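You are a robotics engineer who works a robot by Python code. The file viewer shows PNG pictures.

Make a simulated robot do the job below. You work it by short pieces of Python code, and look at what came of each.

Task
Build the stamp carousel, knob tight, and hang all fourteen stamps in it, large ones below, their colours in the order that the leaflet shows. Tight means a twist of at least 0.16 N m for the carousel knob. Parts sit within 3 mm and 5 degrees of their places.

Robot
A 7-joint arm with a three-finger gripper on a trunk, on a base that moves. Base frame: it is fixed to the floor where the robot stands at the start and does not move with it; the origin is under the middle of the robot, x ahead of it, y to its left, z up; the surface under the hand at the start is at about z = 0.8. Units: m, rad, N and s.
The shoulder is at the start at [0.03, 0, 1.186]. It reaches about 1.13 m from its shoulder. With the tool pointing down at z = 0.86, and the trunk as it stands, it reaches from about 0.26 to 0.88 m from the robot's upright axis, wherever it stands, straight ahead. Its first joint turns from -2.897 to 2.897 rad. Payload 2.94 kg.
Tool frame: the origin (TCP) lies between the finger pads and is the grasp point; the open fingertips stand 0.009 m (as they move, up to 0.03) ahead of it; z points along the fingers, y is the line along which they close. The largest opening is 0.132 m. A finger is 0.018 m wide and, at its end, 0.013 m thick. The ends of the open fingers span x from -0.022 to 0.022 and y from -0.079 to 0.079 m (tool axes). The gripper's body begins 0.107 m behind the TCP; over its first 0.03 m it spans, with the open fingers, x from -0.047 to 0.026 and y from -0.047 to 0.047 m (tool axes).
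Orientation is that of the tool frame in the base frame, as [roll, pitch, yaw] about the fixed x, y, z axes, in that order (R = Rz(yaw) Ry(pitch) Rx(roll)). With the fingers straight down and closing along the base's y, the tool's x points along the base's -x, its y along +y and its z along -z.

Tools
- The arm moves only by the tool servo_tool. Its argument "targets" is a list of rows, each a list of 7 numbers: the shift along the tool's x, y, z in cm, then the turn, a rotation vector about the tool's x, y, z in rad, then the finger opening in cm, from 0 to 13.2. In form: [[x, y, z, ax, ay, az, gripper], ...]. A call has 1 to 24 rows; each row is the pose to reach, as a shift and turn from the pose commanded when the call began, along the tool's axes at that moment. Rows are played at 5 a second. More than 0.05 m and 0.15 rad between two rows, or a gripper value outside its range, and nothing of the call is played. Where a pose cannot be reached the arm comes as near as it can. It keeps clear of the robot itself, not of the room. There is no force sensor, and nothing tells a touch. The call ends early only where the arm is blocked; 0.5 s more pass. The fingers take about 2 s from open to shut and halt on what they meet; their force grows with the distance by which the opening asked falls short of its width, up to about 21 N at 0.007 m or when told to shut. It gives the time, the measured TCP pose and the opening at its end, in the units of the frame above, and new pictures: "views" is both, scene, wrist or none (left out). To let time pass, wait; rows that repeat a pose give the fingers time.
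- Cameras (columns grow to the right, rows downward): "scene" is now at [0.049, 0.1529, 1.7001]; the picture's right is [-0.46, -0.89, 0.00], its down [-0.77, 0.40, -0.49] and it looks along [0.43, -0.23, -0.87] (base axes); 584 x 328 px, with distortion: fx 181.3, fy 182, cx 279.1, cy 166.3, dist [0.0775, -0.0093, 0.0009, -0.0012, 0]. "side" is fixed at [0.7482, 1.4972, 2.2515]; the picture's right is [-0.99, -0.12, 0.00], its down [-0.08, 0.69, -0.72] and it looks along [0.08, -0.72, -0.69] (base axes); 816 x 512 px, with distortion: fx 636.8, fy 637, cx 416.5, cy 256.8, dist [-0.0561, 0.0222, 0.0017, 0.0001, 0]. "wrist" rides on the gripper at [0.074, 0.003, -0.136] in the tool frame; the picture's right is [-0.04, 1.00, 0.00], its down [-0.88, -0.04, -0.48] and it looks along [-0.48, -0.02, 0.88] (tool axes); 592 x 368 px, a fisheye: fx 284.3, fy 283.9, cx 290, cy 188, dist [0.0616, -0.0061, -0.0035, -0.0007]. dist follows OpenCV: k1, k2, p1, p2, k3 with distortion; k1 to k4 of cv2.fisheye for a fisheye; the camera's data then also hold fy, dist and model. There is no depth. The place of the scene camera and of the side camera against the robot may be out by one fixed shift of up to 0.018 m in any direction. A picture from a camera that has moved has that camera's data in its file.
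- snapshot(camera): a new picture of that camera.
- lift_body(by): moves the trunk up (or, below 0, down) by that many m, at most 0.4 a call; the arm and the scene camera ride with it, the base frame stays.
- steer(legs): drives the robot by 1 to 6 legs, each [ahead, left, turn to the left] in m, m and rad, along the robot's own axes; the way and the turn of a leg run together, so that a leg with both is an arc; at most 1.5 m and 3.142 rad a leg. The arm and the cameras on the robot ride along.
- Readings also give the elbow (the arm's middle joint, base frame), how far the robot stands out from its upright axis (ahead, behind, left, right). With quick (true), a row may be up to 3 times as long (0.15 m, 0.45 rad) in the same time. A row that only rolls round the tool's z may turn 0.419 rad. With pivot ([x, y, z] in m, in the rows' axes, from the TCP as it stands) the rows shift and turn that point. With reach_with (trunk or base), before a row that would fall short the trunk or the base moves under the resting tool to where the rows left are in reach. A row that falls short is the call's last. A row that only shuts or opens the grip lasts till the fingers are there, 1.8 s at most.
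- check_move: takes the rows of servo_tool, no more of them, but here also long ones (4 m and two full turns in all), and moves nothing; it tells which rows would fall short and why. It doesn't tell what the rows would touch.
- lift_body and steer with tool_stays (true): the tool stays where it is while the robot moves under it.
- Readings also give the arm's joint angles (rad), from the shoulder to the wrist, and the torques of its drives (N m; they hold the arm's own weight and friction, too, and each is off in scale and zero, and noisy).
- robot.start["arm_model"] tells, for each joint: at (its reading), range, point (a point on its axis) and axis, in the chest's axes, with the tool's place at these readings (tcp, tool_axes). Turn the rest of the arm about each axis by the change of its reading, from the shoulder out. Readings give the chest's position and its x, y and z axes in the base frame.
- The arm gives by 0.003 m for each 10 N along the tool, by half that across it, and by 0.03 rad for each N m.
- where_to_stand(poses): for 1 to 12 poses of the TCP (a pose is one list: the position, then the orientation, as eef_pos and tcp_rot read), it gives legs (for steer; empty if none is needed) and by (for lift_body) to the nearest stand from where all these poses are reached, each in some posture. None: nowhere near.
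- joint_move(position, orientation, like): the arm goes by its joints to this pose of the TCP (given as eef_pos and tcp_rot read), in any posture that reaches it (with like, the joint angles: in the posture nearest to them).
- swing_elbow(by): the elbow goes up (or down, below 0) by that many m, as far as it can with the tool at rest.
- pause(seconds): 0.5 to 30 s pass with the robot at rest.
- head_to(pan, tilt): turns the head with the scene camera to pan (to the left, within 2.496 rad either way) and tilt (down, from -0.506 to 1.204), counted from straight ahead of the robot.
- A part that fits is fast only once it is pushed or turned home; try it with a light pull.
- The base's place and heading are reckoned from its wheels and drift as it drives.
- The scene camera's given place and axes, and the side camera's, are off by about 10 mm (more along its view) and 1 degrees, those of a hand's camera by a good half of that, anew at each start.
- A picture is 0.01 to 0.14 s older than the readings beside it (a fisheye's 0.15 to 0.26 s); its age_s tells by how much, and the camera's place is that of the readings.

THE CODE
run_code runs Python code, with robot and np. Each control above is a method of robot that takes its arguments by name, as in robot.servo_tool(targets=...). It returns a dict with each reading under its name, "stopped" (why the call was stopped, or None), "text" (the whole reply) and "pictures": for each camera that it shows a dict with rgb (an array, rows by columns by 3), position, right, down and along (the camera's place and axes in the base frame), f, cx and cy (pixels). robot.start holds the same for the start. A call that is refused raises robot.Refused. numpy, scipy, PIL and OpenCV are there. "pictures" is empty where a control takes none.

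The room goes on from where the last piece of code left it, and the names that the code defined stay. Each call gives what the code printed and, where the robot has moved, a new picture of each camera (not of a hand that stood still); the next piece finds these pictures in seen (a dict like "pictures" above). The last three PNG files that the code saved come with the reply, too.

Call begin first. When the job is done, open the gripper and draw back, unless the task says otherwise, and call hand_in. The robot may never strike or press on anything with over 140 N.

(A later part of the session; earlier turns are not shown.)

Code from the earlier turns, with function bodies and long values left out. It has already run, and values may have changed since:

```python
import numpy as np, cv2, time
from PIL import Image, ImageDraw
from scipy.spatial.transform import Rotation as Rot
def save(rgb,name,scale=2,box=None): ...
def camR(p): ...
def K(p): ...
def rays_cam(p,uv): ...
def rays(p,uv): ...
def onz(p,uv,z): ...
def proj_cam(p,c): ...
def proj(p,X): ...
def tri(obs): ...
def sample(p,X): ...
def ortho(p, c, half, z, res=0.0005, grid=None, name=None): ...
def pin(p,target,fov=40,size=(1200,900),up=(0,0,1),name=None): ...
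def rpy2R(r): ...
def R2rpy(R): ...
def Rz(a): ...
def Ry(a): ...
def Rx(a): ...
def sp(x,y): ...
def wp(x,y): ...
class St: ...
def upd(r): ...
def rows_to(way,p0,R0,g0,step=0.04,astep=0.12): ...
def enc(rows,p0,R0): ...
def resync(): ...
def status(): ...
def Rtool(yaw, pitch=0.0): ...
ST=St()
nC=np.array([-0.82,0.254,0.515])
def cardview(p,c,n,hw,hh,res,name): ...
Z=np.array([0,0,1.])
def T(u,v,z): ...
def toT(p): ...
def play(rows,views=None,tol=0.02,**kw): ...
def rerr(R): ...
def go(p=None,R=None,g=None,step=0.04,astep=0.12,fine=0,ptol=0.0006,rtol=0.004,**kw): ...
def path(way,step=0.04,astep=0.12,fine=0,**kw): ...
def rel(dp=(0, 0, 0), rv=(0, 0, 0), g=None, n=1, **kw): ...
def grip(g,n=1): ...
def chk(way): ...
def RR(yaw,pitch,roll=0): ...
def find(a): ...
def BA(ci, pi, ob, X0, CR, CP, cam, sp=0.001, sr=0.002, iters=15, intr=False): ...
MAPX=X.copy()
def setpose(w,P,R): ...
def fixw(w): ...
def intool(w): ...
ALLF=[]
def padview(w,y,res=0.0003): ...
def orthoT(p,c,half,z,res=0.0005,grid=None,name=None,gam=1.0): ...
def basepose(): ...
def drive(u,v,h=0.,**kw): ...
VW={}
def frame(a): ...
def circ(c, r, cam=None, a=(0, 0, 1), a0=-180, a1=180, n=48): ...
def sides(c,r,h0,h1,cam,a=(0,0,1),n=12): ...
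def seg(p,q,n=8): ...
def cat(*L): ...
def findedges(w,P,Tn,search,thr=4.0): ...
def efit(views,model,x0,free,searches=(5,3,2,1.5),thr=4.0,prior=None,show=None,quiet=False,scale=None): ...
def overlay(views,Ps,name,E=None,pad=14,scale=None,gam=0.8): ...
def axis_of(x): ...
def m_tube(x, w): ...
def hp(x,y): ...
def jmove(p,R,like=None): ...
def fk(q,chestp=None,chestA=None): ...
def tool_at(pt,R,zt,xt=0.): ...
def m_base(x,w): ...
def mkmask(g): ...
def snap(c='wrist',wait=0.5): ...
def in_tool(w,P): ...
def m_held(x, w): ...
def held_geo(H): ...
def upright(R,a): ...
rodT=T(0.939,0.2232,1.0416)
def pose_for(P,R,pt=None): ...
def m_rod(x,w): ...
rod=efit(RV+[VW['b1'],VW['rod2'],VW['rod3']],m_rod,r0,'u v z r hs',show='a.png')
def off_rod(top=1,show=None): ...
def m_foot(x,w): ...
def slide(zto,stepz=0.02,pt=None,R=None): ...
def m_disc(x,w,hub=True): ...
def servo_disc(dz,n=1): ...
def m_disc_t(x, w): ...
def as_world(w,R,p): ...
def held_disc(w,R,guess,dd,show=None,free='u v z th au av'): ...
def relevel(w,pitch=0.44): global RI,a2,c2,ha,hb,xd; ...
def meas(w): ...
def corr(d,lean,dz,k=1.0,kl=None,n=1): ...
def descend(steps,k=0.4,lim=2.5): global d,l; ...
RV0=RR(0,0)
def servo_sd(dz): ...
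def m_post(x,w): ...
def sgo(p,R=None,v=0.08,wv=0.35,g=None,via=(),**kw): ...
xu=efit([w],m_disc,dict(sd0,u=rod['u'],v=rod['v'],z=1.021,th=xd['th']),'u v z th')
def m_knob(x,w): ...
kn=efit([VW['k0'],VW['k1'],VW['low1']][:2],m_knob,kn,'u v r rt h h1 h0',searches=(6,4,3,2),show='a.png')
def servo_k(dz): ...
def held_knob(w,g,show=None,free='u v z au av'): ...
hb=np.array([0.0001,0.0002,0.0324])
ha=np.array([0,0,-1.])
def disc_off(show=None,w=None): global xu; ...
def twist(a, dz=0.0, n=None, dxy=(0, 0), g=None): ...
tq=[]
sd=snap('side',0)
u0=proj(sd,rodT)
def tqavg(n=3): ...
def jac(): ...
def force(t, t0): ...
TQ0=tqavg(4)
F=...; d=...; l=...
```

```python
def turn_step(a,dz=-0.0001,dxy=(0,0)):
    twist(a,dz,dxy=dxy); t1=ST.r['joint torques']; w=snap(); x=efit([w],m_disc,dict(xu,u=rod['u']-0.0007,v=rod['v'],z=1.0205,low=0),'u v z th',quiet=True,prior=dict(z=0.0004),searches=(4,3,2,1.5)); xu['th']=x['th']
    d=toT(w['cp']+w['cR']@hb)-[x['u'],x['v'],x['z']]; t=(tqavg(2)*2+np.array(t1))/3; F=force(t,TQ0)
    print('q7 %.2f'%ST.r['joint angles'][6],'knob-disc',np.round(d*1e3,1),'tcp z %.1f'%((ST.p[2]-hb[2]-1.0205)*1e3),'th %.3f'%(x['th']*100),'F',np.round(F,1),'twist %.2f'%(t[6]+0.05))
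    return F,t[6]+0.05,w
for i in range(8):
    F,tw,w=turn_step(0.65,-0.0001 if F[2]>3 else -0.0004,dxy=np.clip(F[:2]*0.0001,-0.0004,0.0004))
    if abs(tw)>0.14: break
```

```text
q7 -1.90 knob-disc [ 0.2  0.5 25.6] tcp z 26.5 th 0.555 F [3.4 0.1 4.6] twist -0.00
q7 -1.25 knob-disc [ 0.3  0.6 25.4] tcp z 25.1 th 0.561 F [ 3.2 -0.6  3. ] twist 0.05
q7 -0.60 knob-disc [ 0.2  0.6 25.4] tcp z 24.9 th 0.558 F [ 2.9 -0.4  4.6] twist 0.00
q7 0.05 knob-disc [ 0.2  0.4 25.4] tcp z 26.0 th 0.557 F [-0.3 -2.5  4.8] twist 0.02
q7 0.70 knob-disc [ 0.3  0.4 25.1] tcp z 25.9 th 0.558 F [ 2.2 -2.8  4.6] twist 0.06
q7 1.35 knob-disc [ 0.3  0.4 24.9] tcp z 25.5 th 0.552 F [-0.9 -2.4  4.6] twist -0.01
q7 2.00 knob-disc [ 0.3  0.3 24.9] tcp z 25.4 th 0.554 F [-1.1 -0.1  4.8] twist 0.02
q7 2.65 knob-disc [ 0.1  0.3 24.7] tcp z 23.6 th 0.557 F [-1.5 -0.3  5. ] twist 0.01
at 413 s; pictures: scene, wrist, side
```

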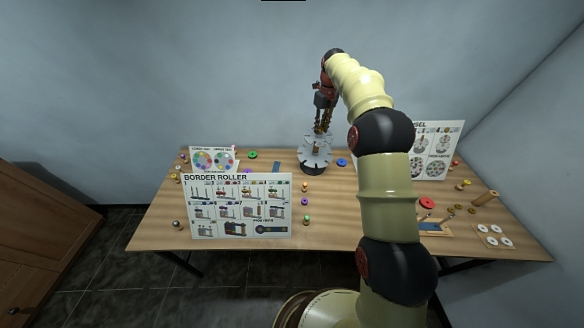

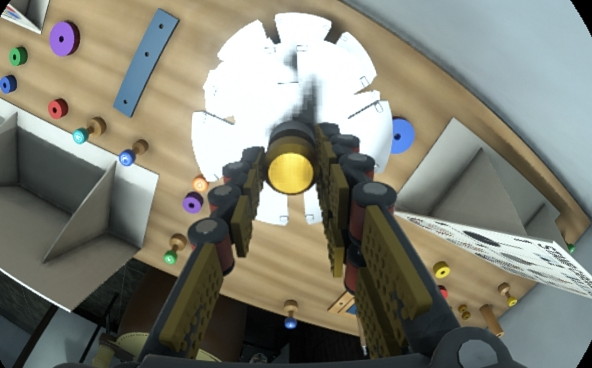

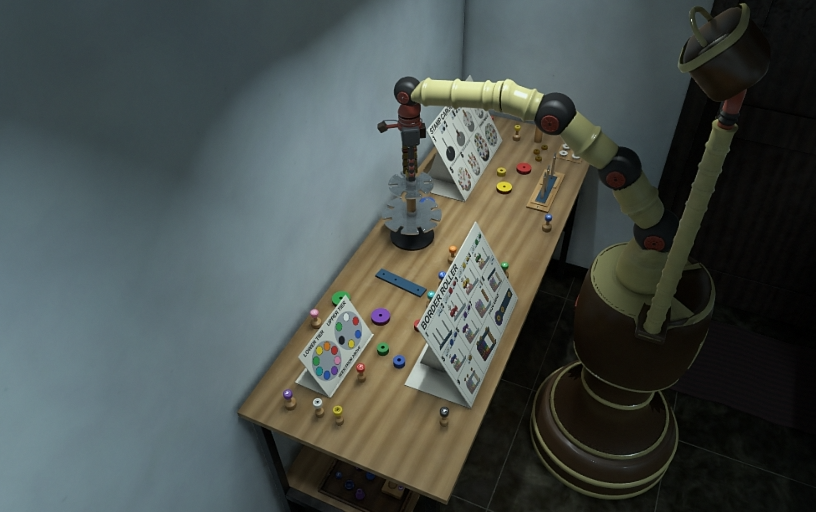

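```python
KZ=0.0247; turned=5.2
def rewind():
    grip(0.048); twist(-(ST.r['joint angles'][6]+2.55),0.0)
    for i in range(3):
        w=snap(); x=efit([w],m_disc,dict(xu,u=rod['u']-0.0007,v=rod['v'],z=1.0205,low=0),'u v z th',quiet=True,prior=dict(z=0.0004),searches=(4,3,2,1.5))
        d=toT(w['cp']+w['cR']@hb)-[x['u']+0.0002,x['v']+0.0004,x['z']+KZ]; l=toT((w['cR']+w['tR'])/2@ha)[:2]
        if np.abs(d).max()<0.0006: break
        corr(d,l,-d[2],0.8,0.5)
    print('regrip at',np.round(d*1e3,1),'w',grip(0.0))
def stroke(step=0.65):
    global KZ,turned
    F=force(tqavg(2),TQ0)
    while ST.r['joint angles'][6]<2.75-step:
        F,tw,w=turn_step(step,-0.00016*step+np.clip((F[2]-1)*0.0001,-0.0003,0.0003),dxy=np.clip(F[:2]*0.0001,-0.0004,0.0004)); KZ-=0.00016*step; turned+=step
        if abs(tw)>0.12: return True
    return False
rewind(); done=stroke(); print(done,turned,KZ)
if not done: rewind(); done=stroke(); print(done,turned,KZ)
```

```text
Traceback (most recent call last):
  File "code62", line 18, in <module>
    rewind(); done=stroke(); print(done,turned,KZ)
    ~~~~~~^^
  File "code62", line 4, in rewind
    grip(0.048); twist(-(ST.r['joint angles'][6]+2.55),0.0)
                 ~~~~~^^^^^^^^^^^^^^^^^^^^^^^^^^^^^^^^^^^^^
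  File "code58", line 18, in twist
    r=upd(robot.servo_tool(targets=rows)); ST.g=g; resync()
          ~~~~~~~~~~~~~~~~^^^^^^^^^^^^^^
Refused: the rows must be a list of 1 to 24 entries
at 414 s; pictures: scene, wrist, side
```

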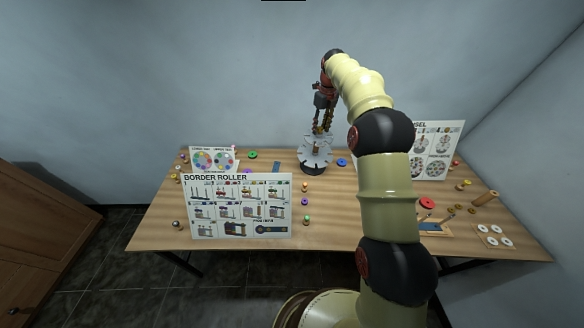

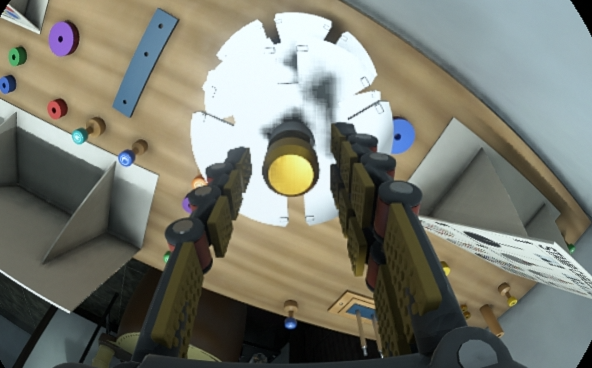

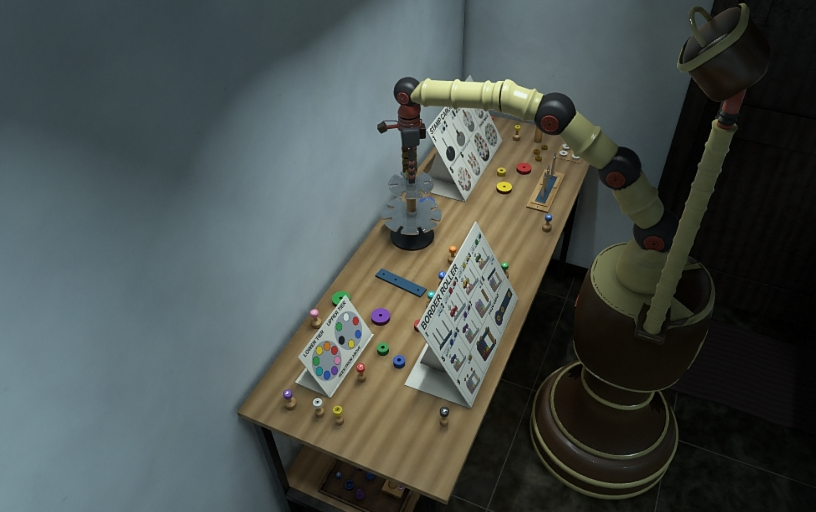

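```python
def rewind(g=0.0283):
    if ST.g<0.047: grip(0.048)
    a=-(ST.r['joint angles'][6]+2.55); twist(a/2,0.001); twist(a/2)
    for i in range(3):
        w=snap(); x=efit([w],m_disc,dict(xu,u=rod['u']-0.0007,v=rod['v'],z=1.0205,low=0),'u v z th',quiet=True,prior=dict(z=0.0004),searches=(4,3,2,1.5))
        d=toT(w['cp']+w['cR']@hb)-[x['u']+0.0002,x['v']+0.0004,x['z']+KZ]; l=toT((w['cR']+w['tR'])/2@ha)[:2]
        if np.abs(d).max()<0.0006: break
        corr(d,l,-d[2],0.8,0.5)
    print('regrip at',np.round(d*1e3,1),'w',grip(g))
rewind(); done=stroke(0.52); print(done,turned,KZ)
if not done: rewind(); done=stroke(0.52); print(done,turned,KZ)
```

```text
regrip at [ 0.2 -0.3 -0.3] w 0.0309
q7 -2.03 knob-disc [ 0.6  0.3 24.4] tcp z 24.4 th 0.557 F [ 2.9 -0.3  0.1] twist -0.03
q7 -1.51 knob-disc [ 0.2 -0.  24.8] tcp z 23.8 th 0.556 F [-2.4 -0.8 -2.1] twist -0.04
q7 -0.99 knob-disc [ 0.1 -0.2 24.4] tcp z 23.4 th 0.556 F [-3.6  0.4  0.6] twist -0.01
q7 -0.47 knob-disc [-0.4 -0.1 24.6] tcp z 23.4 th 0.555 F [ 1.2 -0.7  0.7] twist -0.05
q7 0.05 knob-disc [-0.9  0.3 24.7] tcp z 25.2 th 0.556 F [ 2.3 -2.9  0.4] twist -0.03
q7 0.56 knob-disc [-0.8  0.9 24.9] tcp z 25.4 th 0.555 F [-2.3 -0.5 -0.2] twist -0.02
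q7 1.09 knob-disc [-0.4  1.2 24.5] tcp z 25.2 th 0.558 F [-3.8 -2.5  1.7] twist 0.03
q7 1.61 knob-disc [ 0.1  1.6 24.5] tcp z 24.4 th 0.557 F [-2.7 -0.7  0.3] twist -0.05
q7 2.13 knob-disc [ 0.7  1.6 24.3] tcp z 24.3 th 0.558 F [ 1.9 -0.1  0.3] twist -0.03
q7 2.65 knob-disc [ 1.1  1.  23.9] tcp z 24.3 th 0.555 F [ 2.3  2.8 -0. ] twist -0.00
False 10.399999999999997 0.023868000000000014
regrip at [-0.1  0.1 -0.9] w 0.0311
q7 -2.03 knob-disc [ 0.9 -0.5 24.3] tcp z 24.2 th 0.556 F [ 2.6 -0.3  0.2] twist -0.01
q7 -1.51 knob-disc [ 0.3 -0.7 24.3] tcp z 24.1 th 0.557 F [-1.5 -0.6  0. ] twist -0.01
q7 -0.99 knob-disc [-0.2 -0.5 23.8] tcp z 24.0 th 0.558 F [-3.4 -0.8  2.1] twist 0.02
q7 -0.46 knob-disc [-0.8 -0.2 23.9] tcp z 24.6 th 0.557 F [ 0.7 -0.3  2.9] twist -0.02
q7 0.06 knob-disc [-0.9  0.4 23.7] tcp z 24.5 th 0.558 F [-1.5 -3.3  1. ] twist -0.02
q7 0.57 knob-disc [-0.7  1.  23.7] tcp z 24.3 th 0.558 F [-3.1 -0.6  0.9] twist 0.04
q7 1.09 knob-disc [-0.3  1.5 23.3] tcp z 23.4 th 0.553 F [ 2.2 -0.3  0.6] twist -0.06
q7 1.61 knob-disc [ 0.3  1.9 23.4] tcp z 23.4 th 0.559 F [-2.3 -0.3 -0.2] twist -0.01
q7 2.13 knob-disc [ 1.1  1.7 23.5] tcp z 23.5 th 0.556 F [ 2.2 -0.5  0.1] twist -0.07
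q7 2.65 knob-disc [ 1.5  0.9 23.2] tcp z 23.4 th 0.555 F [3.  0.1 0.2] twist 0.00
False 15.599999999999993 0.02303600000000003
at 485 s; pictures: scene, wrist, side
```

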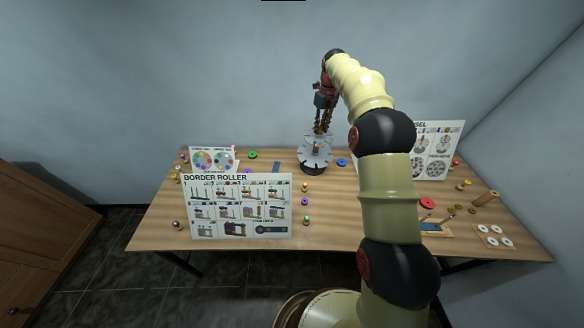

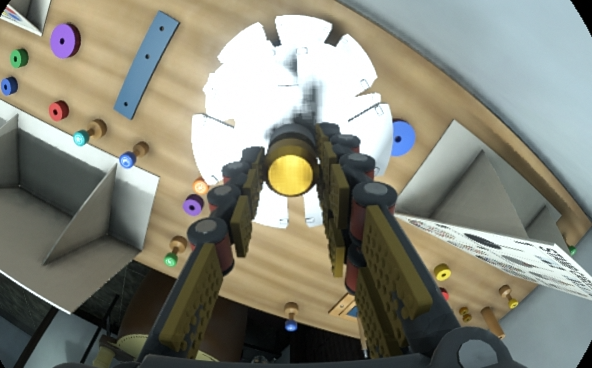

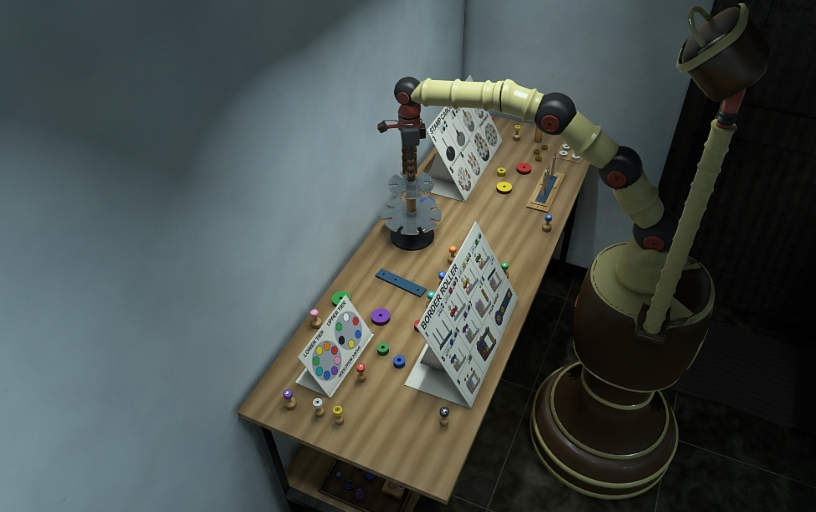

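```python
rewind(); done=stroke(0.4); print(done,turned,KZ)
if not done: rewind(); done=stroke(0.4); print(done,turned,KZ)
```

```text
regrip at [ 0.4 -0.3  0.6] w 0.0311
q7 -2.14 knob-disc [-0.   0.8 23. ] tcp z 23.0 th 0.558 F [5.1 3.6 2.8] twist 0.00
q7 -1.74 knob-disc [ 0.2  0.9 22.7] tcp z 22.6 th 0.558 F [2.1 3.  2.1] twist -0.00
q7 -1.34 knob-disc [ 0.3  0.8 22.8] tcp z 22.5 th 0.559 F [2.9 0.4 2.4] twist -0.03
q7 -0.94 knob-disc [ 0.1  0.5 22.6] tcp z 23.5 th 0.558 F [ 6.5 -0.4  1. ] twist 0.01
q7 -0.54 knob-disc [-0.1  0.3 22.6] tcp z 23.3 th 0.555 F [ 3.4 -1.1  2.4] twist -0.01
q7 -0.14 knob-disc [-0.4  0.3 22.4] tcp z 22.3 th 0.557 F [ 2.2 -0.8  0.6] twist -0.03
q7 0.26 knob-disc [-0.5  0.6 22.5] tcp z 22.4 th 0.556 F [ 2.2 -2.7  0.1] twist 0.00
q7 0.65 knob-disc [-0.5  0.7 22.3] tcp z 22.2 th 0.556 F [ 2.  -0.2  0.9] twist -0.04
q7 1.05 knob-disc [-0.3  1.1 22.2] tcp z 22.2 th 0.556 F [-2.4 -1.2  2. ] twist -0.07
q7 1.45 knob-disc [ 0.1  1.2 22.1] tcp z 22.5 th 0.555 F [-0.3 -2.9  0.9] twist -0.00
q7 1.85 knob-disc [ 0.4  1.2 21.7] tcp z 22.5 th 0.554 F [-3.1 -0.9  0.5] twist -0.01
q7 2.25 knob-disc [ 0.6  1.3 21.9] tcp z 22.4 th 0.557 F [-0.9 -0.6  0.3] twist -0.02
q7 2.65 knob-disc [ 0.8  1.  21.8] tcp z 22.4 th 0.555 F [-1.8 -2.6  0.1] twist -0.02
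False 20.799999999999976 0.02220400000000001
regrip at [ 0.   0.2 -0.4] w 0.031
q7 -2.15 knob-disc [ 0.3  0.6 21.8] tcp z 21.6 th 0.556 F [ 2.9 -0.4  2.9] twist -0.00
q7 -1.74 knob-disc [ 0.2  0.4 21.7] tcp z 21.4 th 0.557 F [ 3.4 -0.4  2.9] twist 0.05
q7 -1.35 knob-disc [ 0.3  0.5 21.4] tcp z 21.3 th 0.559 F [ 7.  -0.6  1.3] twist 0.03
q7 -0.95 knob-disc [ 0.2  0.3 21.2] tcp z 21.5 th 0.557 F [ 7.1 -3.   1.1] twist 0.02
q7 -0.55 knob-disc [-0.6 -0.3 21.4] tcp z 22.1 th 0.555 F [ 6.  -1.1  1.1] twist 0.02
q7 -0.15 knob-disc [-0.9  0.1 21.4] tcp z 22.1 th 0.557 F [-0.8 -3.4  1.2] twist -0.00
q7 0.26 knob-disc [-0.9  0.6 21.2] tcp z 21.9 th 0.555 F [-2.  -3.1  2.7] twist 0.00
q7 0.65 knob-disc [-0.8  0.8 21. ] tcp z 21.8 th 0.556 F [-2.8 -0.3  0.6] twist -0.01
q7 1.05 knob-disc [-0.4  1.1 21.3] tcp z 22.0 th 0.560 F [-2.9 -0.8 -1.5] twist 0.01
q7 1.45 knob-disc [-0.   1.4 21.2] tcp z 22.0 th 0.554 F [-3.3 -0.5 -0. ] twist 0.04
q7 1.84 knob-disc [ 0.7  2.2 20.9] tcp z 20.7 th 0.551 F [-2.9  2.8  1.3] twist 0.08
q7 2.25 knob-disc [ 0.7  1.3 21.4] tcp z 21.0 th 0.556 F [-2.7 -0.6  0.3] twist -0.03
q7 2.66 knob-disc [ 1.8  1.  20.7] tcp z 20.3 th 0.553 F [ 2.5 -2.5  0.8] twist 0.07
False 25.999999999999957 0.021371999999999988
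at 565 s; pictures: scene, wrist, side
```

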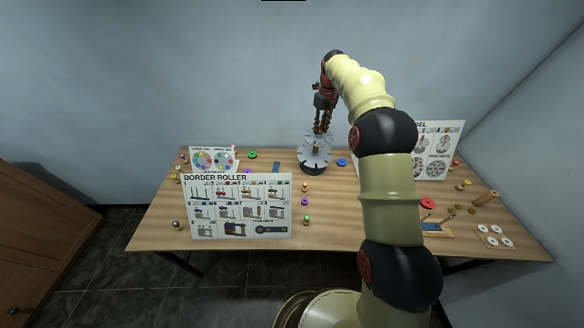

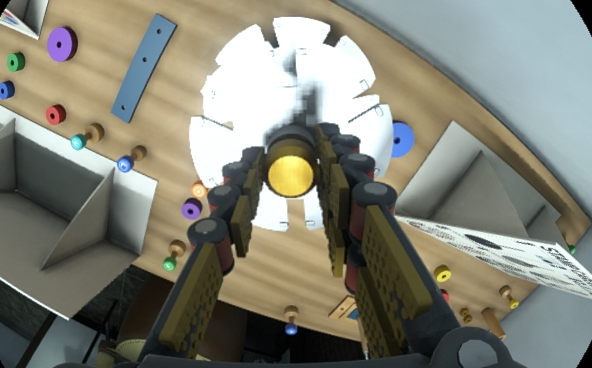

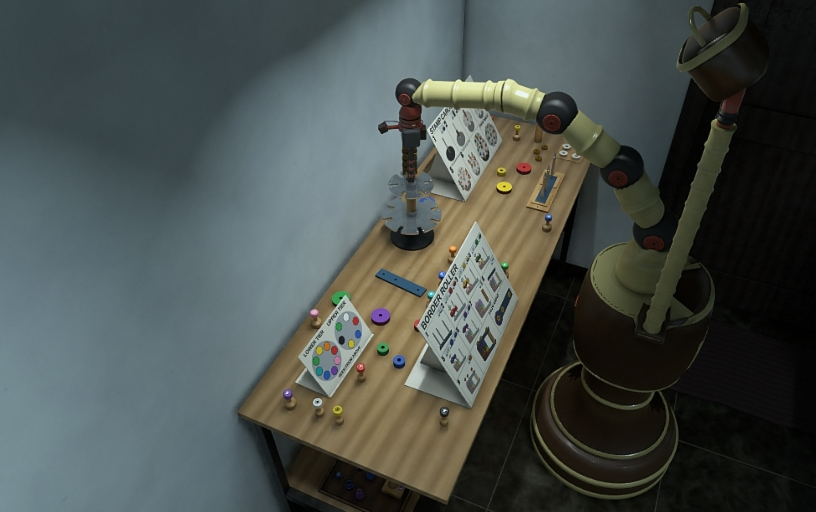

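```python
grip(0.05); rel(Z*0.035,n=2); twist(-(ST.r['joint angles'][6]-0.05)); 
go(T(0.82,0.2231,1.11),RR(0,0.3),g=0.08)
go(T(0.805,0.2231,1.04),RR(0,0.7)); w=VW['top2']=snap(); status()
pin(w,T(rod['u'],rod['v'],1.045),20,(1000,800),name='a.png')
def m_top(x,w):
    cam=w['position']; c=T(x['u'],x['v'],0)
    return cat(m_knob(dict(kn,u=x['u'],v=x['v'],z=x['zk']),w),circ(c+Z*x['zh'],0.016,cam,Z,-70,70,12),circ(c+Z*(x['zh']-0.019),0.016,cam,Z,-70,70,12))
x=efit([w],m_top,dict(u=rod['u'],v=rod['v'],zk=1.042,zh=1.0395),'v zk zh',show='b.png'); print('gap',(x['zk']-x['zh'])*1e3)
```

```text
t 575.9 p [ 0.8378 -0.0338  1.0399] err mm [ 3.1983  1.3932 -0.1   ] rot err [-0.0027  0.003   0.003 ] w 0.0806 
 q [-0.07, -0.164, 0.628, 1.796, -0.305, 0.192, 0.363] tq [2.2, -17.83, -22.75, -14.61, -0.1, -1.63, 0.01] 
 base [0.2082, 0.1292, -0.296] trunk [-0.14, 0.4] elbow [0.3346, 0.0955, 1.4774]
v=221.9(0.2) zk=1043.3(0.1) zh=1039.3(0.1) | inl 54/88 med 0.27
gap 3.988266311479194
at 576 s; pictures: scene, wrist, side, a.png, b.png
```

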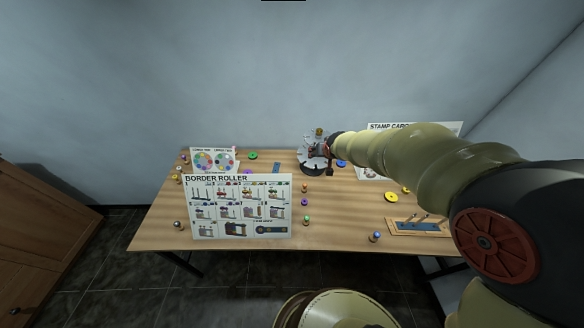

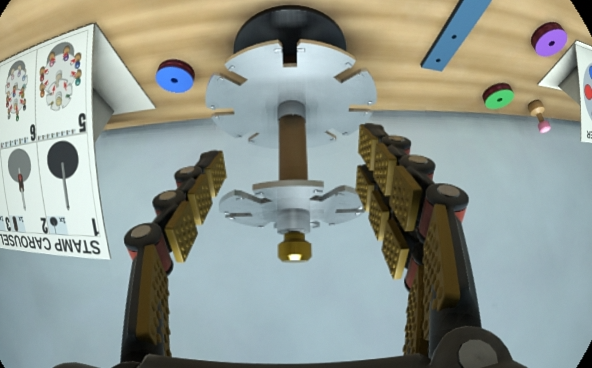

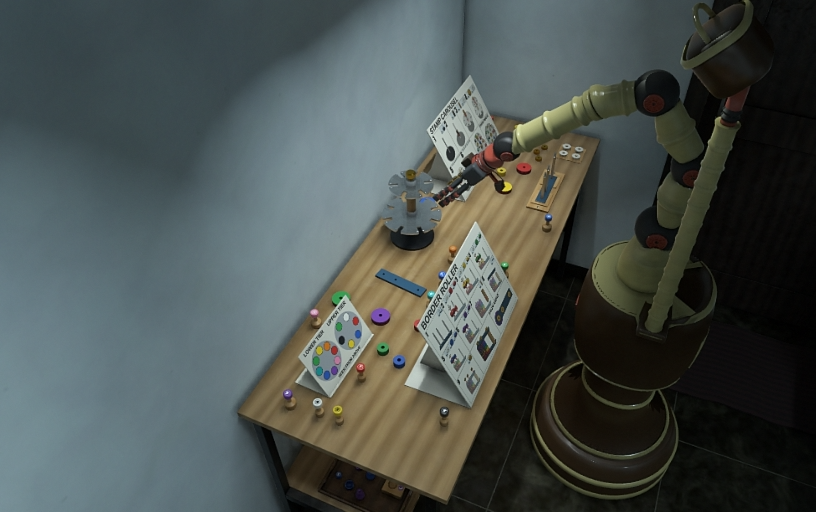

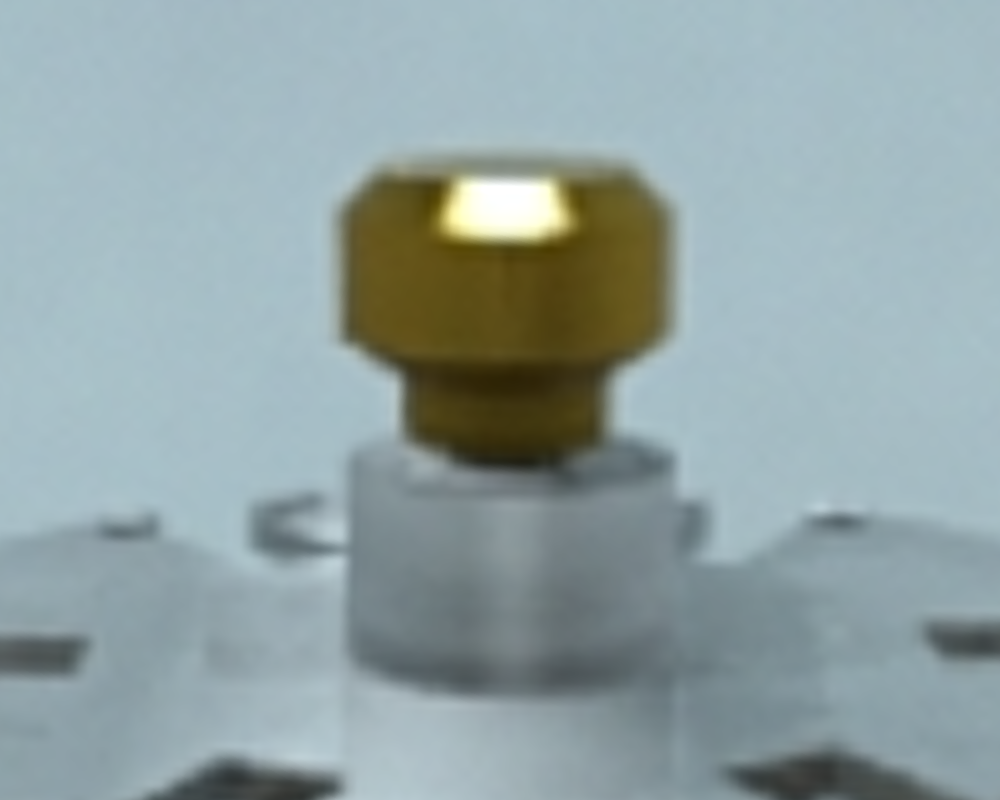

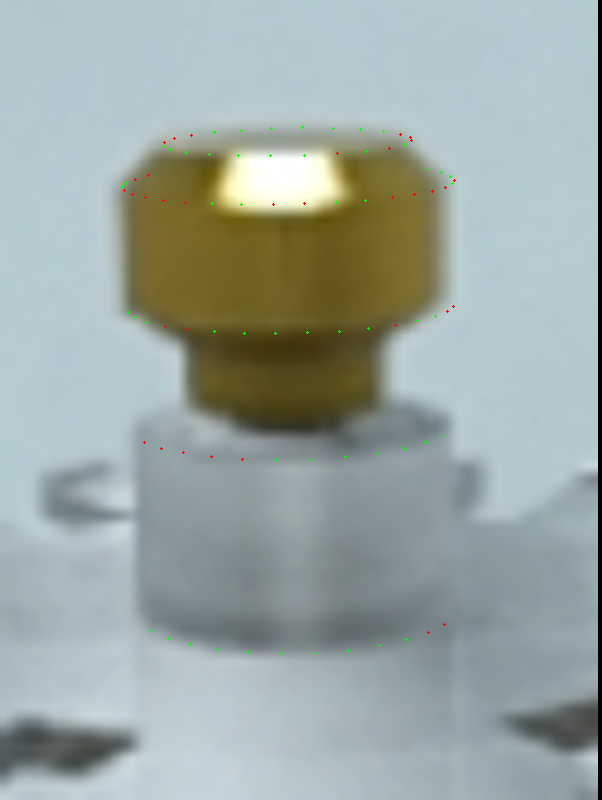

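```python
go(T(0.80,0.2231,1.12),RR(0,0.3),g=0.05)
go(pose_for(T(rod['u'],rod['v'],1.085),RV0),RV0,fine=1)
KZ=0.0228
a=-(ST.r['joint angles'][6]+2.55); twist(a)
d,l,w=disc_off(); corr(d,l,-0.03,n=2); d,l,w=disc_off(); corr(d,l,KZ-d[2],0.8)
TQ0=tqavg(4)
def centre():
    for i in range(4):
        w=snap(); x=efit([w],m_disc,dict(xu,u=rod['u']-0.0007,v=rod['v'],z=1.0205,low=0),'u v z th',quiet=True,prior=dict(z=0.0004),searches=(4,3,2,1.5))
        d=toT(w['cp']+w['cR']@hb)-[x['u']+0.0002,x['v']+0.0004,x['z']+KZ]; l=toT((w['cR']+w['tR'])/2@ha)[:2]
        if np.abs(d).max()<0.0005: break
        corr(d,l,-d[2],0.7,0.5)
    print('centred',np.round(d*1e3,1))
centre(); print(grip(0.0))
for i in range(8):
    F,tw,w=turn_step(0.15,0.0); turned+=0.15
    if abs(tw)>0.2: break
```

```text
disc 936.1 221.4 1021.4 th 0.557 inl 73 | knob-disc [ 3.3 -1.7 61.9] tcp [ 2.  -0.8 62.8] lean [-2.  5.] q7 -2.545 tq [1.2, -33.96, -26.51, -15.03, -0.1, 0.05, -0.01]
disc 935.8 222.7 1020.7 th 0.560 inl 74 | knob-disc [-1.5  0.6 31.7] tcp [-2.5  1.2 32.9] lean [-1.  5.] q7 -2.541 tq [1.79, -34.6, -26.94, -14.88, -0.02, 0.0, -0.06]
centred [ 0.4 -0.3  0.1]
0.0306
q7 -2.40 knob-disc [ 0.6  0.3 23. ] tcp z 24.0 th 0.551 F [ 2.7  1.2 -0.3] twist 0.22
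at 594 s; pictures: scene, wrist, side
```

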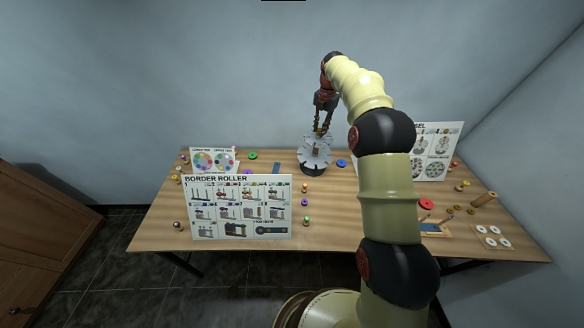

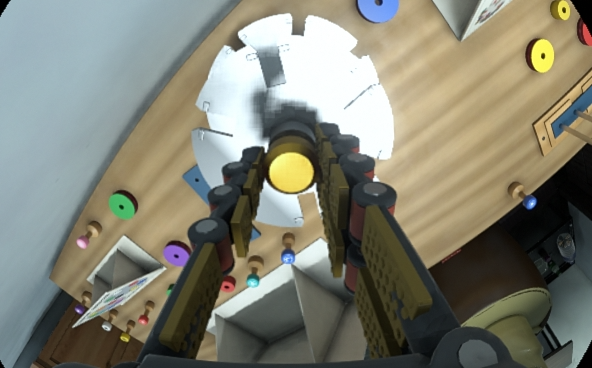

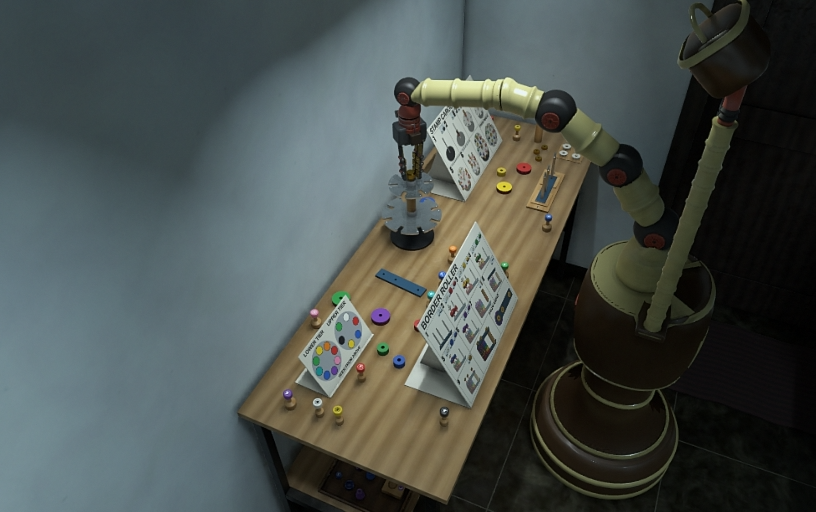

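```python
def tw_read(n=8):
    t=[]
    for i in range(n): upd(robot.pause(seconds=0.5)); t.append(ST.r['joint torques'][6])
    return np.mean(t)+0.055,np.std(t)/np.sqrt(n)
print(tw_read())
for i in range(6):
    twist(0.06); t1=ST.r['joint torques'][6]+0.055; tw,e=tw_read(6)
    w=snap(wait=0); x=efit([w],m_disc,dict(xu,u=rod['u']-0.0007,v=rod['v'],z=1.0205,low=0),'u v z th',quiet=True,prior=dict(z=0.0004),searches=(4,3,2,1.5)); xu['th']=x['th']
    print('q7',ST.r['joint angles'][6],'first %.2f twist %.3f +- %.3f'%(t1,tw,e),'disc th %.3f'%(x['th']*100),ST.w)
    if tw>0.32: break
```

```text
(np.float64(0.17625), np.float64(0.017087778893115396))
q7 -2.344 first 0.04 twist 0.217 +- 0.015 disc th 0.556 0.0306
q7 -2.281 first 0.11 twist 0.190 +- 0.015 disc th 0.554 0.0306
q7 -2.218 first 0.03 twist 0.115 +- 0.010 disc th 0.554 0.0306
q7 -2.161 first 0.11 twist 0.150 +- 0.021 disc th 0.553 0.0306
q7 -2.098 first 0.08 twist 0.095 +- 0.020 disc th 0.552 0.0306
q7 -2.04 first -0.05 twist 0.163 +- 0.016 disc th 0.554 0.0306
at 619 s; pictures: scene, wrist, side
```

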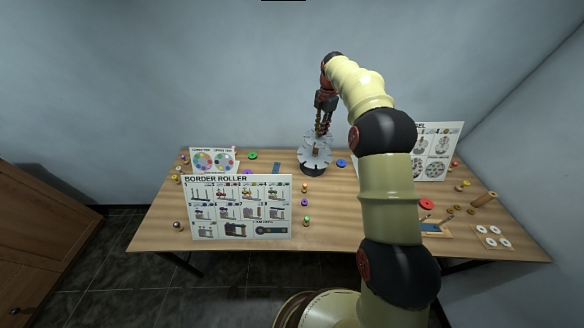

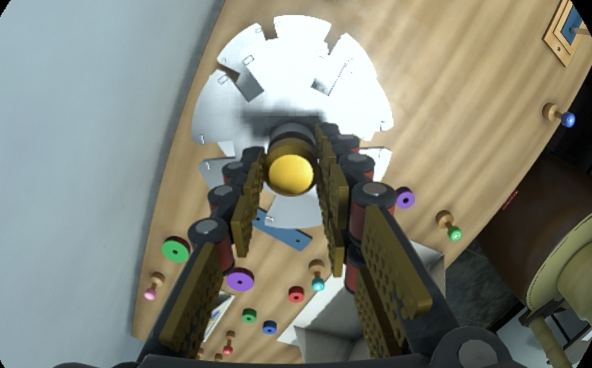

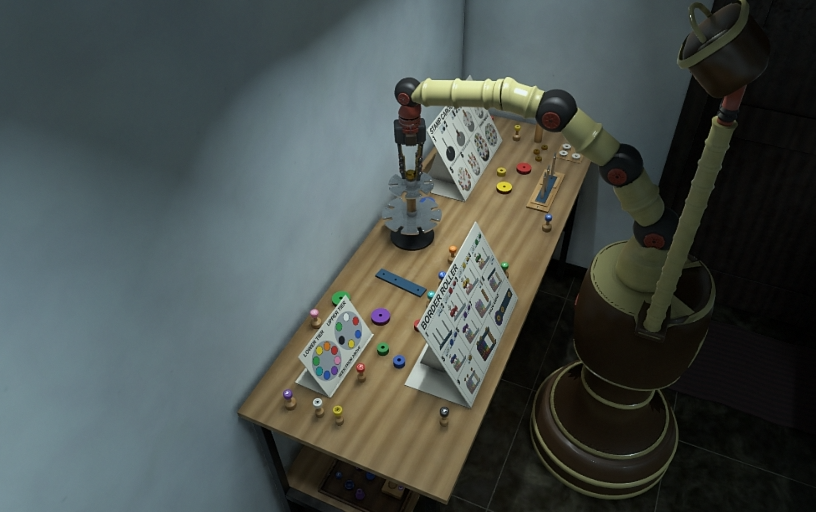

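```python
def tw_series(n=8):
    t=[ST.r['joint torques'][6]+0.055]
    for i in range(n): upd(robot.pause(seconds=0.5)); t.append(ST.r['joint torques'][6]+0.055)
    return np.array(t)
for a in (0.3,0.3,0.02,0.02,0.02,0.02,0.01,0.01,0.3):
    twist(a); t=tw_series(6)
    w=snap(wait=0); x=efit([w],m_disc,dict(xu,u=rod['u']-0.0007,v=rod['v'],z=1.0205,low=0),'u v z th',quiet=True,prior=dict(z=0.0004),searches=(4,3,2,1.5)); xu['th']=x['th']
    print(a,'q7',ST.r['joint angles'][6],np.round(t,2),'mean %.3f'%t[1:].mean(),'disc th %.3f'%(x['th']*100),ST.w,'F',np.round(force(np.array(ST.r['joint torques']),TQ0),1))
save(w['rgb'],'a.png',10,(240,115,340,215))
```

```text
0.3 q7 -1.74 [0.28 0.24 0.29 0.14 0.34 0.28 0.26] mean 0.257 disc th 0.536 0.0306 F [ 3.3 -2.8  0.1]
0.3 q7 -1.442 [0.18 0.14 0.08 0.06 0.06 0.1  0.2 ] mean 0.103 disc th 0.533 0.0306 F [-1.4  2.8 -0.9]
0.02 q7 -1.419 [0.24 0.32 0.26 0.2  0.22 0.18 0.24] mean 0.235 disc th 0.531 0.0304 F [-2.6 -1.3 -3.8]
0.02 q7 -1.398 [0.18 0.12 0.12 0.22 0.2  0.06 0.16] mean 0.145 disc th 0.532 0.0304 F [-3.7 -0.7 -1.7]
0.02 q7 -1.377 [0.3  0.29 0.18 0.18 0.22 0.16 0.22] mean 0.205 disc th 0.530 0.0304 F [ 0.4 -2.7 -2. ]
0.02 q7 -1.36 [0.26 0.24 0.2  0.2  0.26 0.28 0.28] mean 0.243 disc th 0.531 0.0309 F [-2.6 -3.4 -1.7]
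0.01 q7 -1.346 [0.32 0.26 0.28 0.32 0.2  0.26 0.26] mean 0.260 disc th 0.527 0.0309 F [-3.1 -3.  -1.7]
0.01 q7 -1.333 [0.36 0.29 0.32 0.3  0.29 0.22 0.24] mean 0.275 disc th 0.530 0.0309 F [-2.9 -3.4 -1.8]
0.3 q7 -1.038 [0.14 0.06 0.18 0.1  0.12 0.06 0.11] mean 0.103 disc th 0.483 0.0317 F [-6.  -0.  -1.8]
at 653 s; pictures: scene, wrist, side, a.png
```

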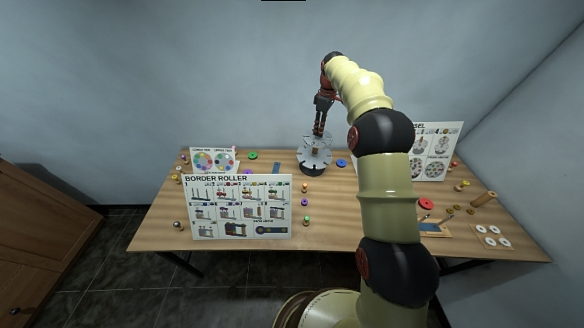

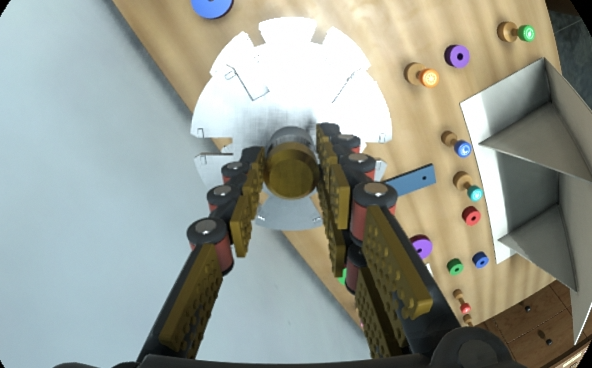

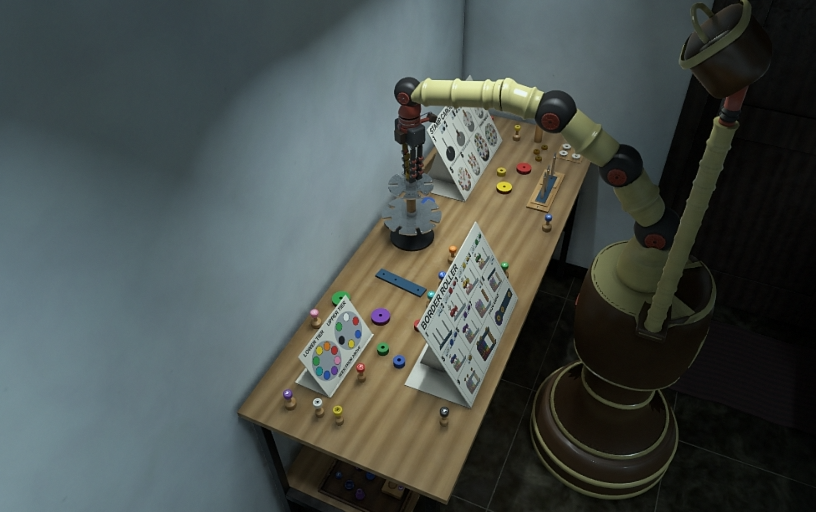

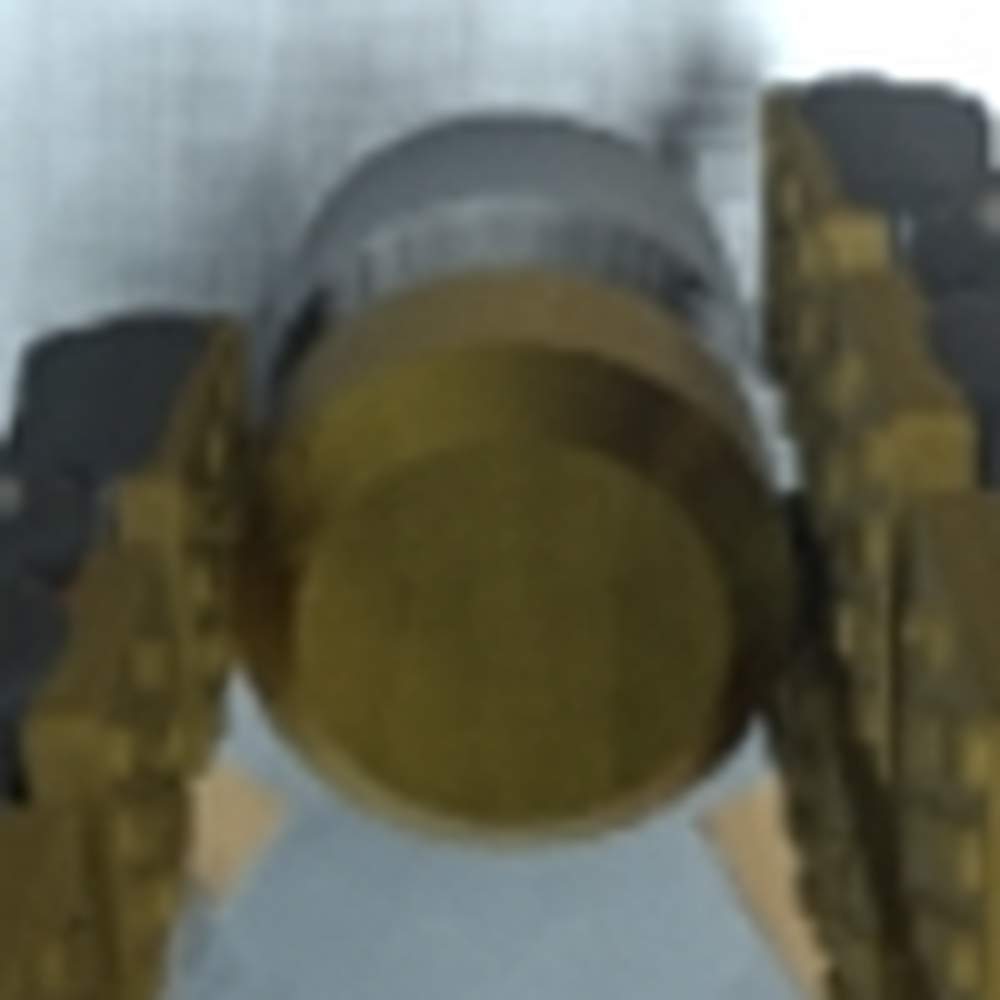

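```python
grip(0.05); rel(Z*0.04,n=2); twist(-(ST.r['joint angles'][6]-0.05))
go(T(0.82,0.2231,1.11),RR(0,0.3),g=0.08)
go(T(0.80,0.2231,1.05),RR(0,0.6))
go(T(0.795,0.2231,0.99),RR(0,0.55)); w=VW['top3']=snap(); status(); print(toT(w['position']))
a=pin(w,T(rod['u'],rod['v'],1.045),16,(700,800))['rgb']; b=pin(VW['top2'],T(rod['u'],rod['v'],1.045),16,(700,800))['rgb']
Image.fromarray(np.hstack([a,b])).save('a.png')
```

```text
t 662.7 p [ 0.8263 -0.0319  0.9871] err mm [ 1.2139  0.2188 -2.9   ] rot err [-0.0016 -0.0005  0.0011] w 0.0794 
 q [-0.061, -0.068, 0.606, 1.78, -0.154, 0.272, 0.213] tq [1.46, -19.64, -23.31, -13.76, -0.05, -1.3, 0.01] 
 base [0.2082, 0.1292, -0.296] trunk [-0.14, 0.4] elbow [0.3667, 0.0861, 1.4725]
[0.6701 0.2277 1.066 ]
at 663 s; pictures: scene, wrist, side, a.png
```

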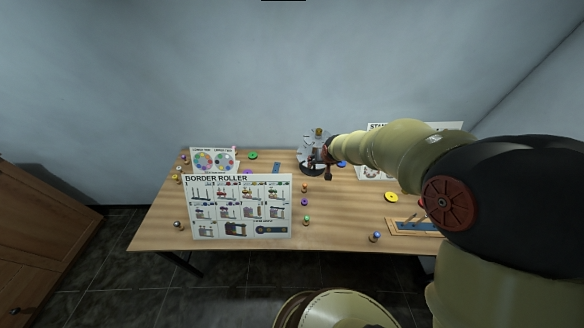

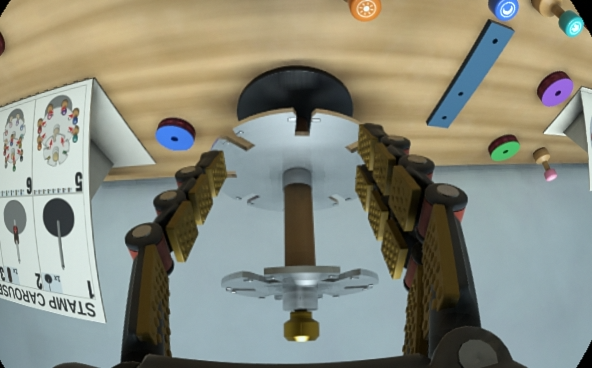

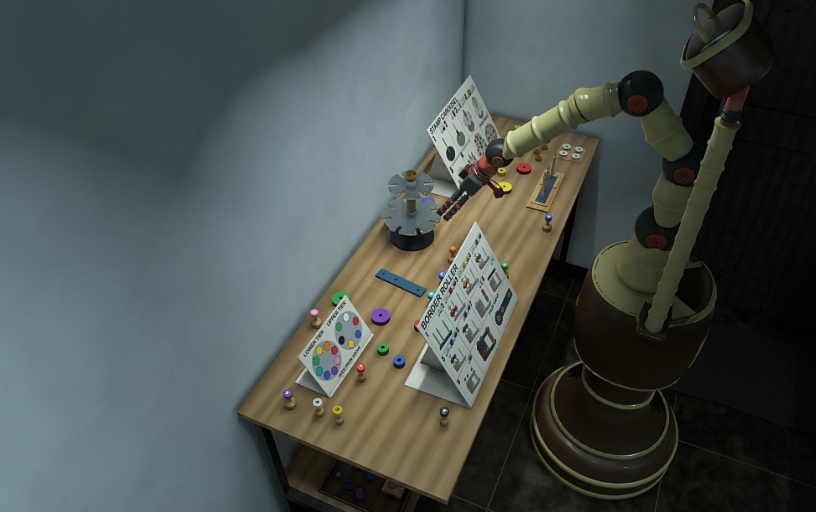

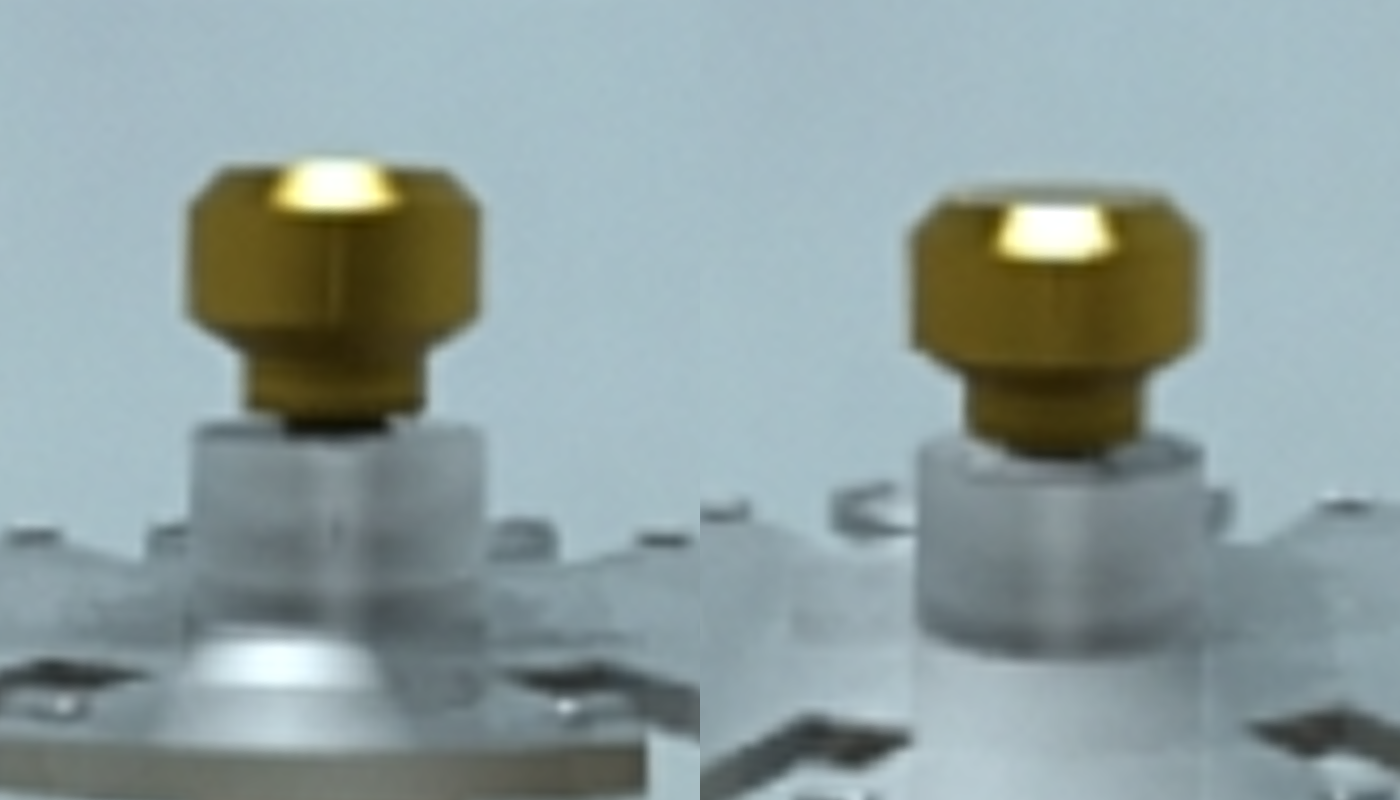

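```python
go(T(0.76,0.2231,1.05),RR(0,0.3))
# card plane from the calibration points
Pc=MAPX[(MAPX[:,2]>0.83)&(MAPX[:,2]<1.05)]; nn=nC/np.linalg.norm(nC); c0_=np.array((0.795,-0.51,0.93))
for th in (0.03,0.01,0.004,0.002):
    k=np.abs((Pc-c0_)@nn)<th; c0_=Pc[k].mean(0); nn=np.linalg.svd(Pc[k]-c0_)[2][2]; nn*=np.sign(nn[2])
print(k.sum(),c0_,nn)
def oncard(w,uv):
    d=rays(w,uv)[0]; return w['position']+d*((c0_-w['position'])@nn)/(d@nn)
cc=oncard(ALLF[3],np.array([254,96.]))
r_=np.cross((0,0,1),nn); r_/=np.linalg.norm(r_); up_=np.cross(nn,r_)
uu,vv=np.meshgrid(np.arange(-0.055,0.055,0.0001),np.arange(0.055,-0.055,-0.0001))
ims=[sample(ALLF[i],cc+uu[...,None]*r_+vv[...,None]*up_).astype(np.float32) for i in (3,1,11)]
Image.fromarray(ims[0].astype(np.uint8)).save('a.png')
```

```text
532 [ 0.7893 -0.4907  0.9075] [-0.8244  0.2645  0.5004]
at 664 s; pictures: scene, wrist, side, a.png
```

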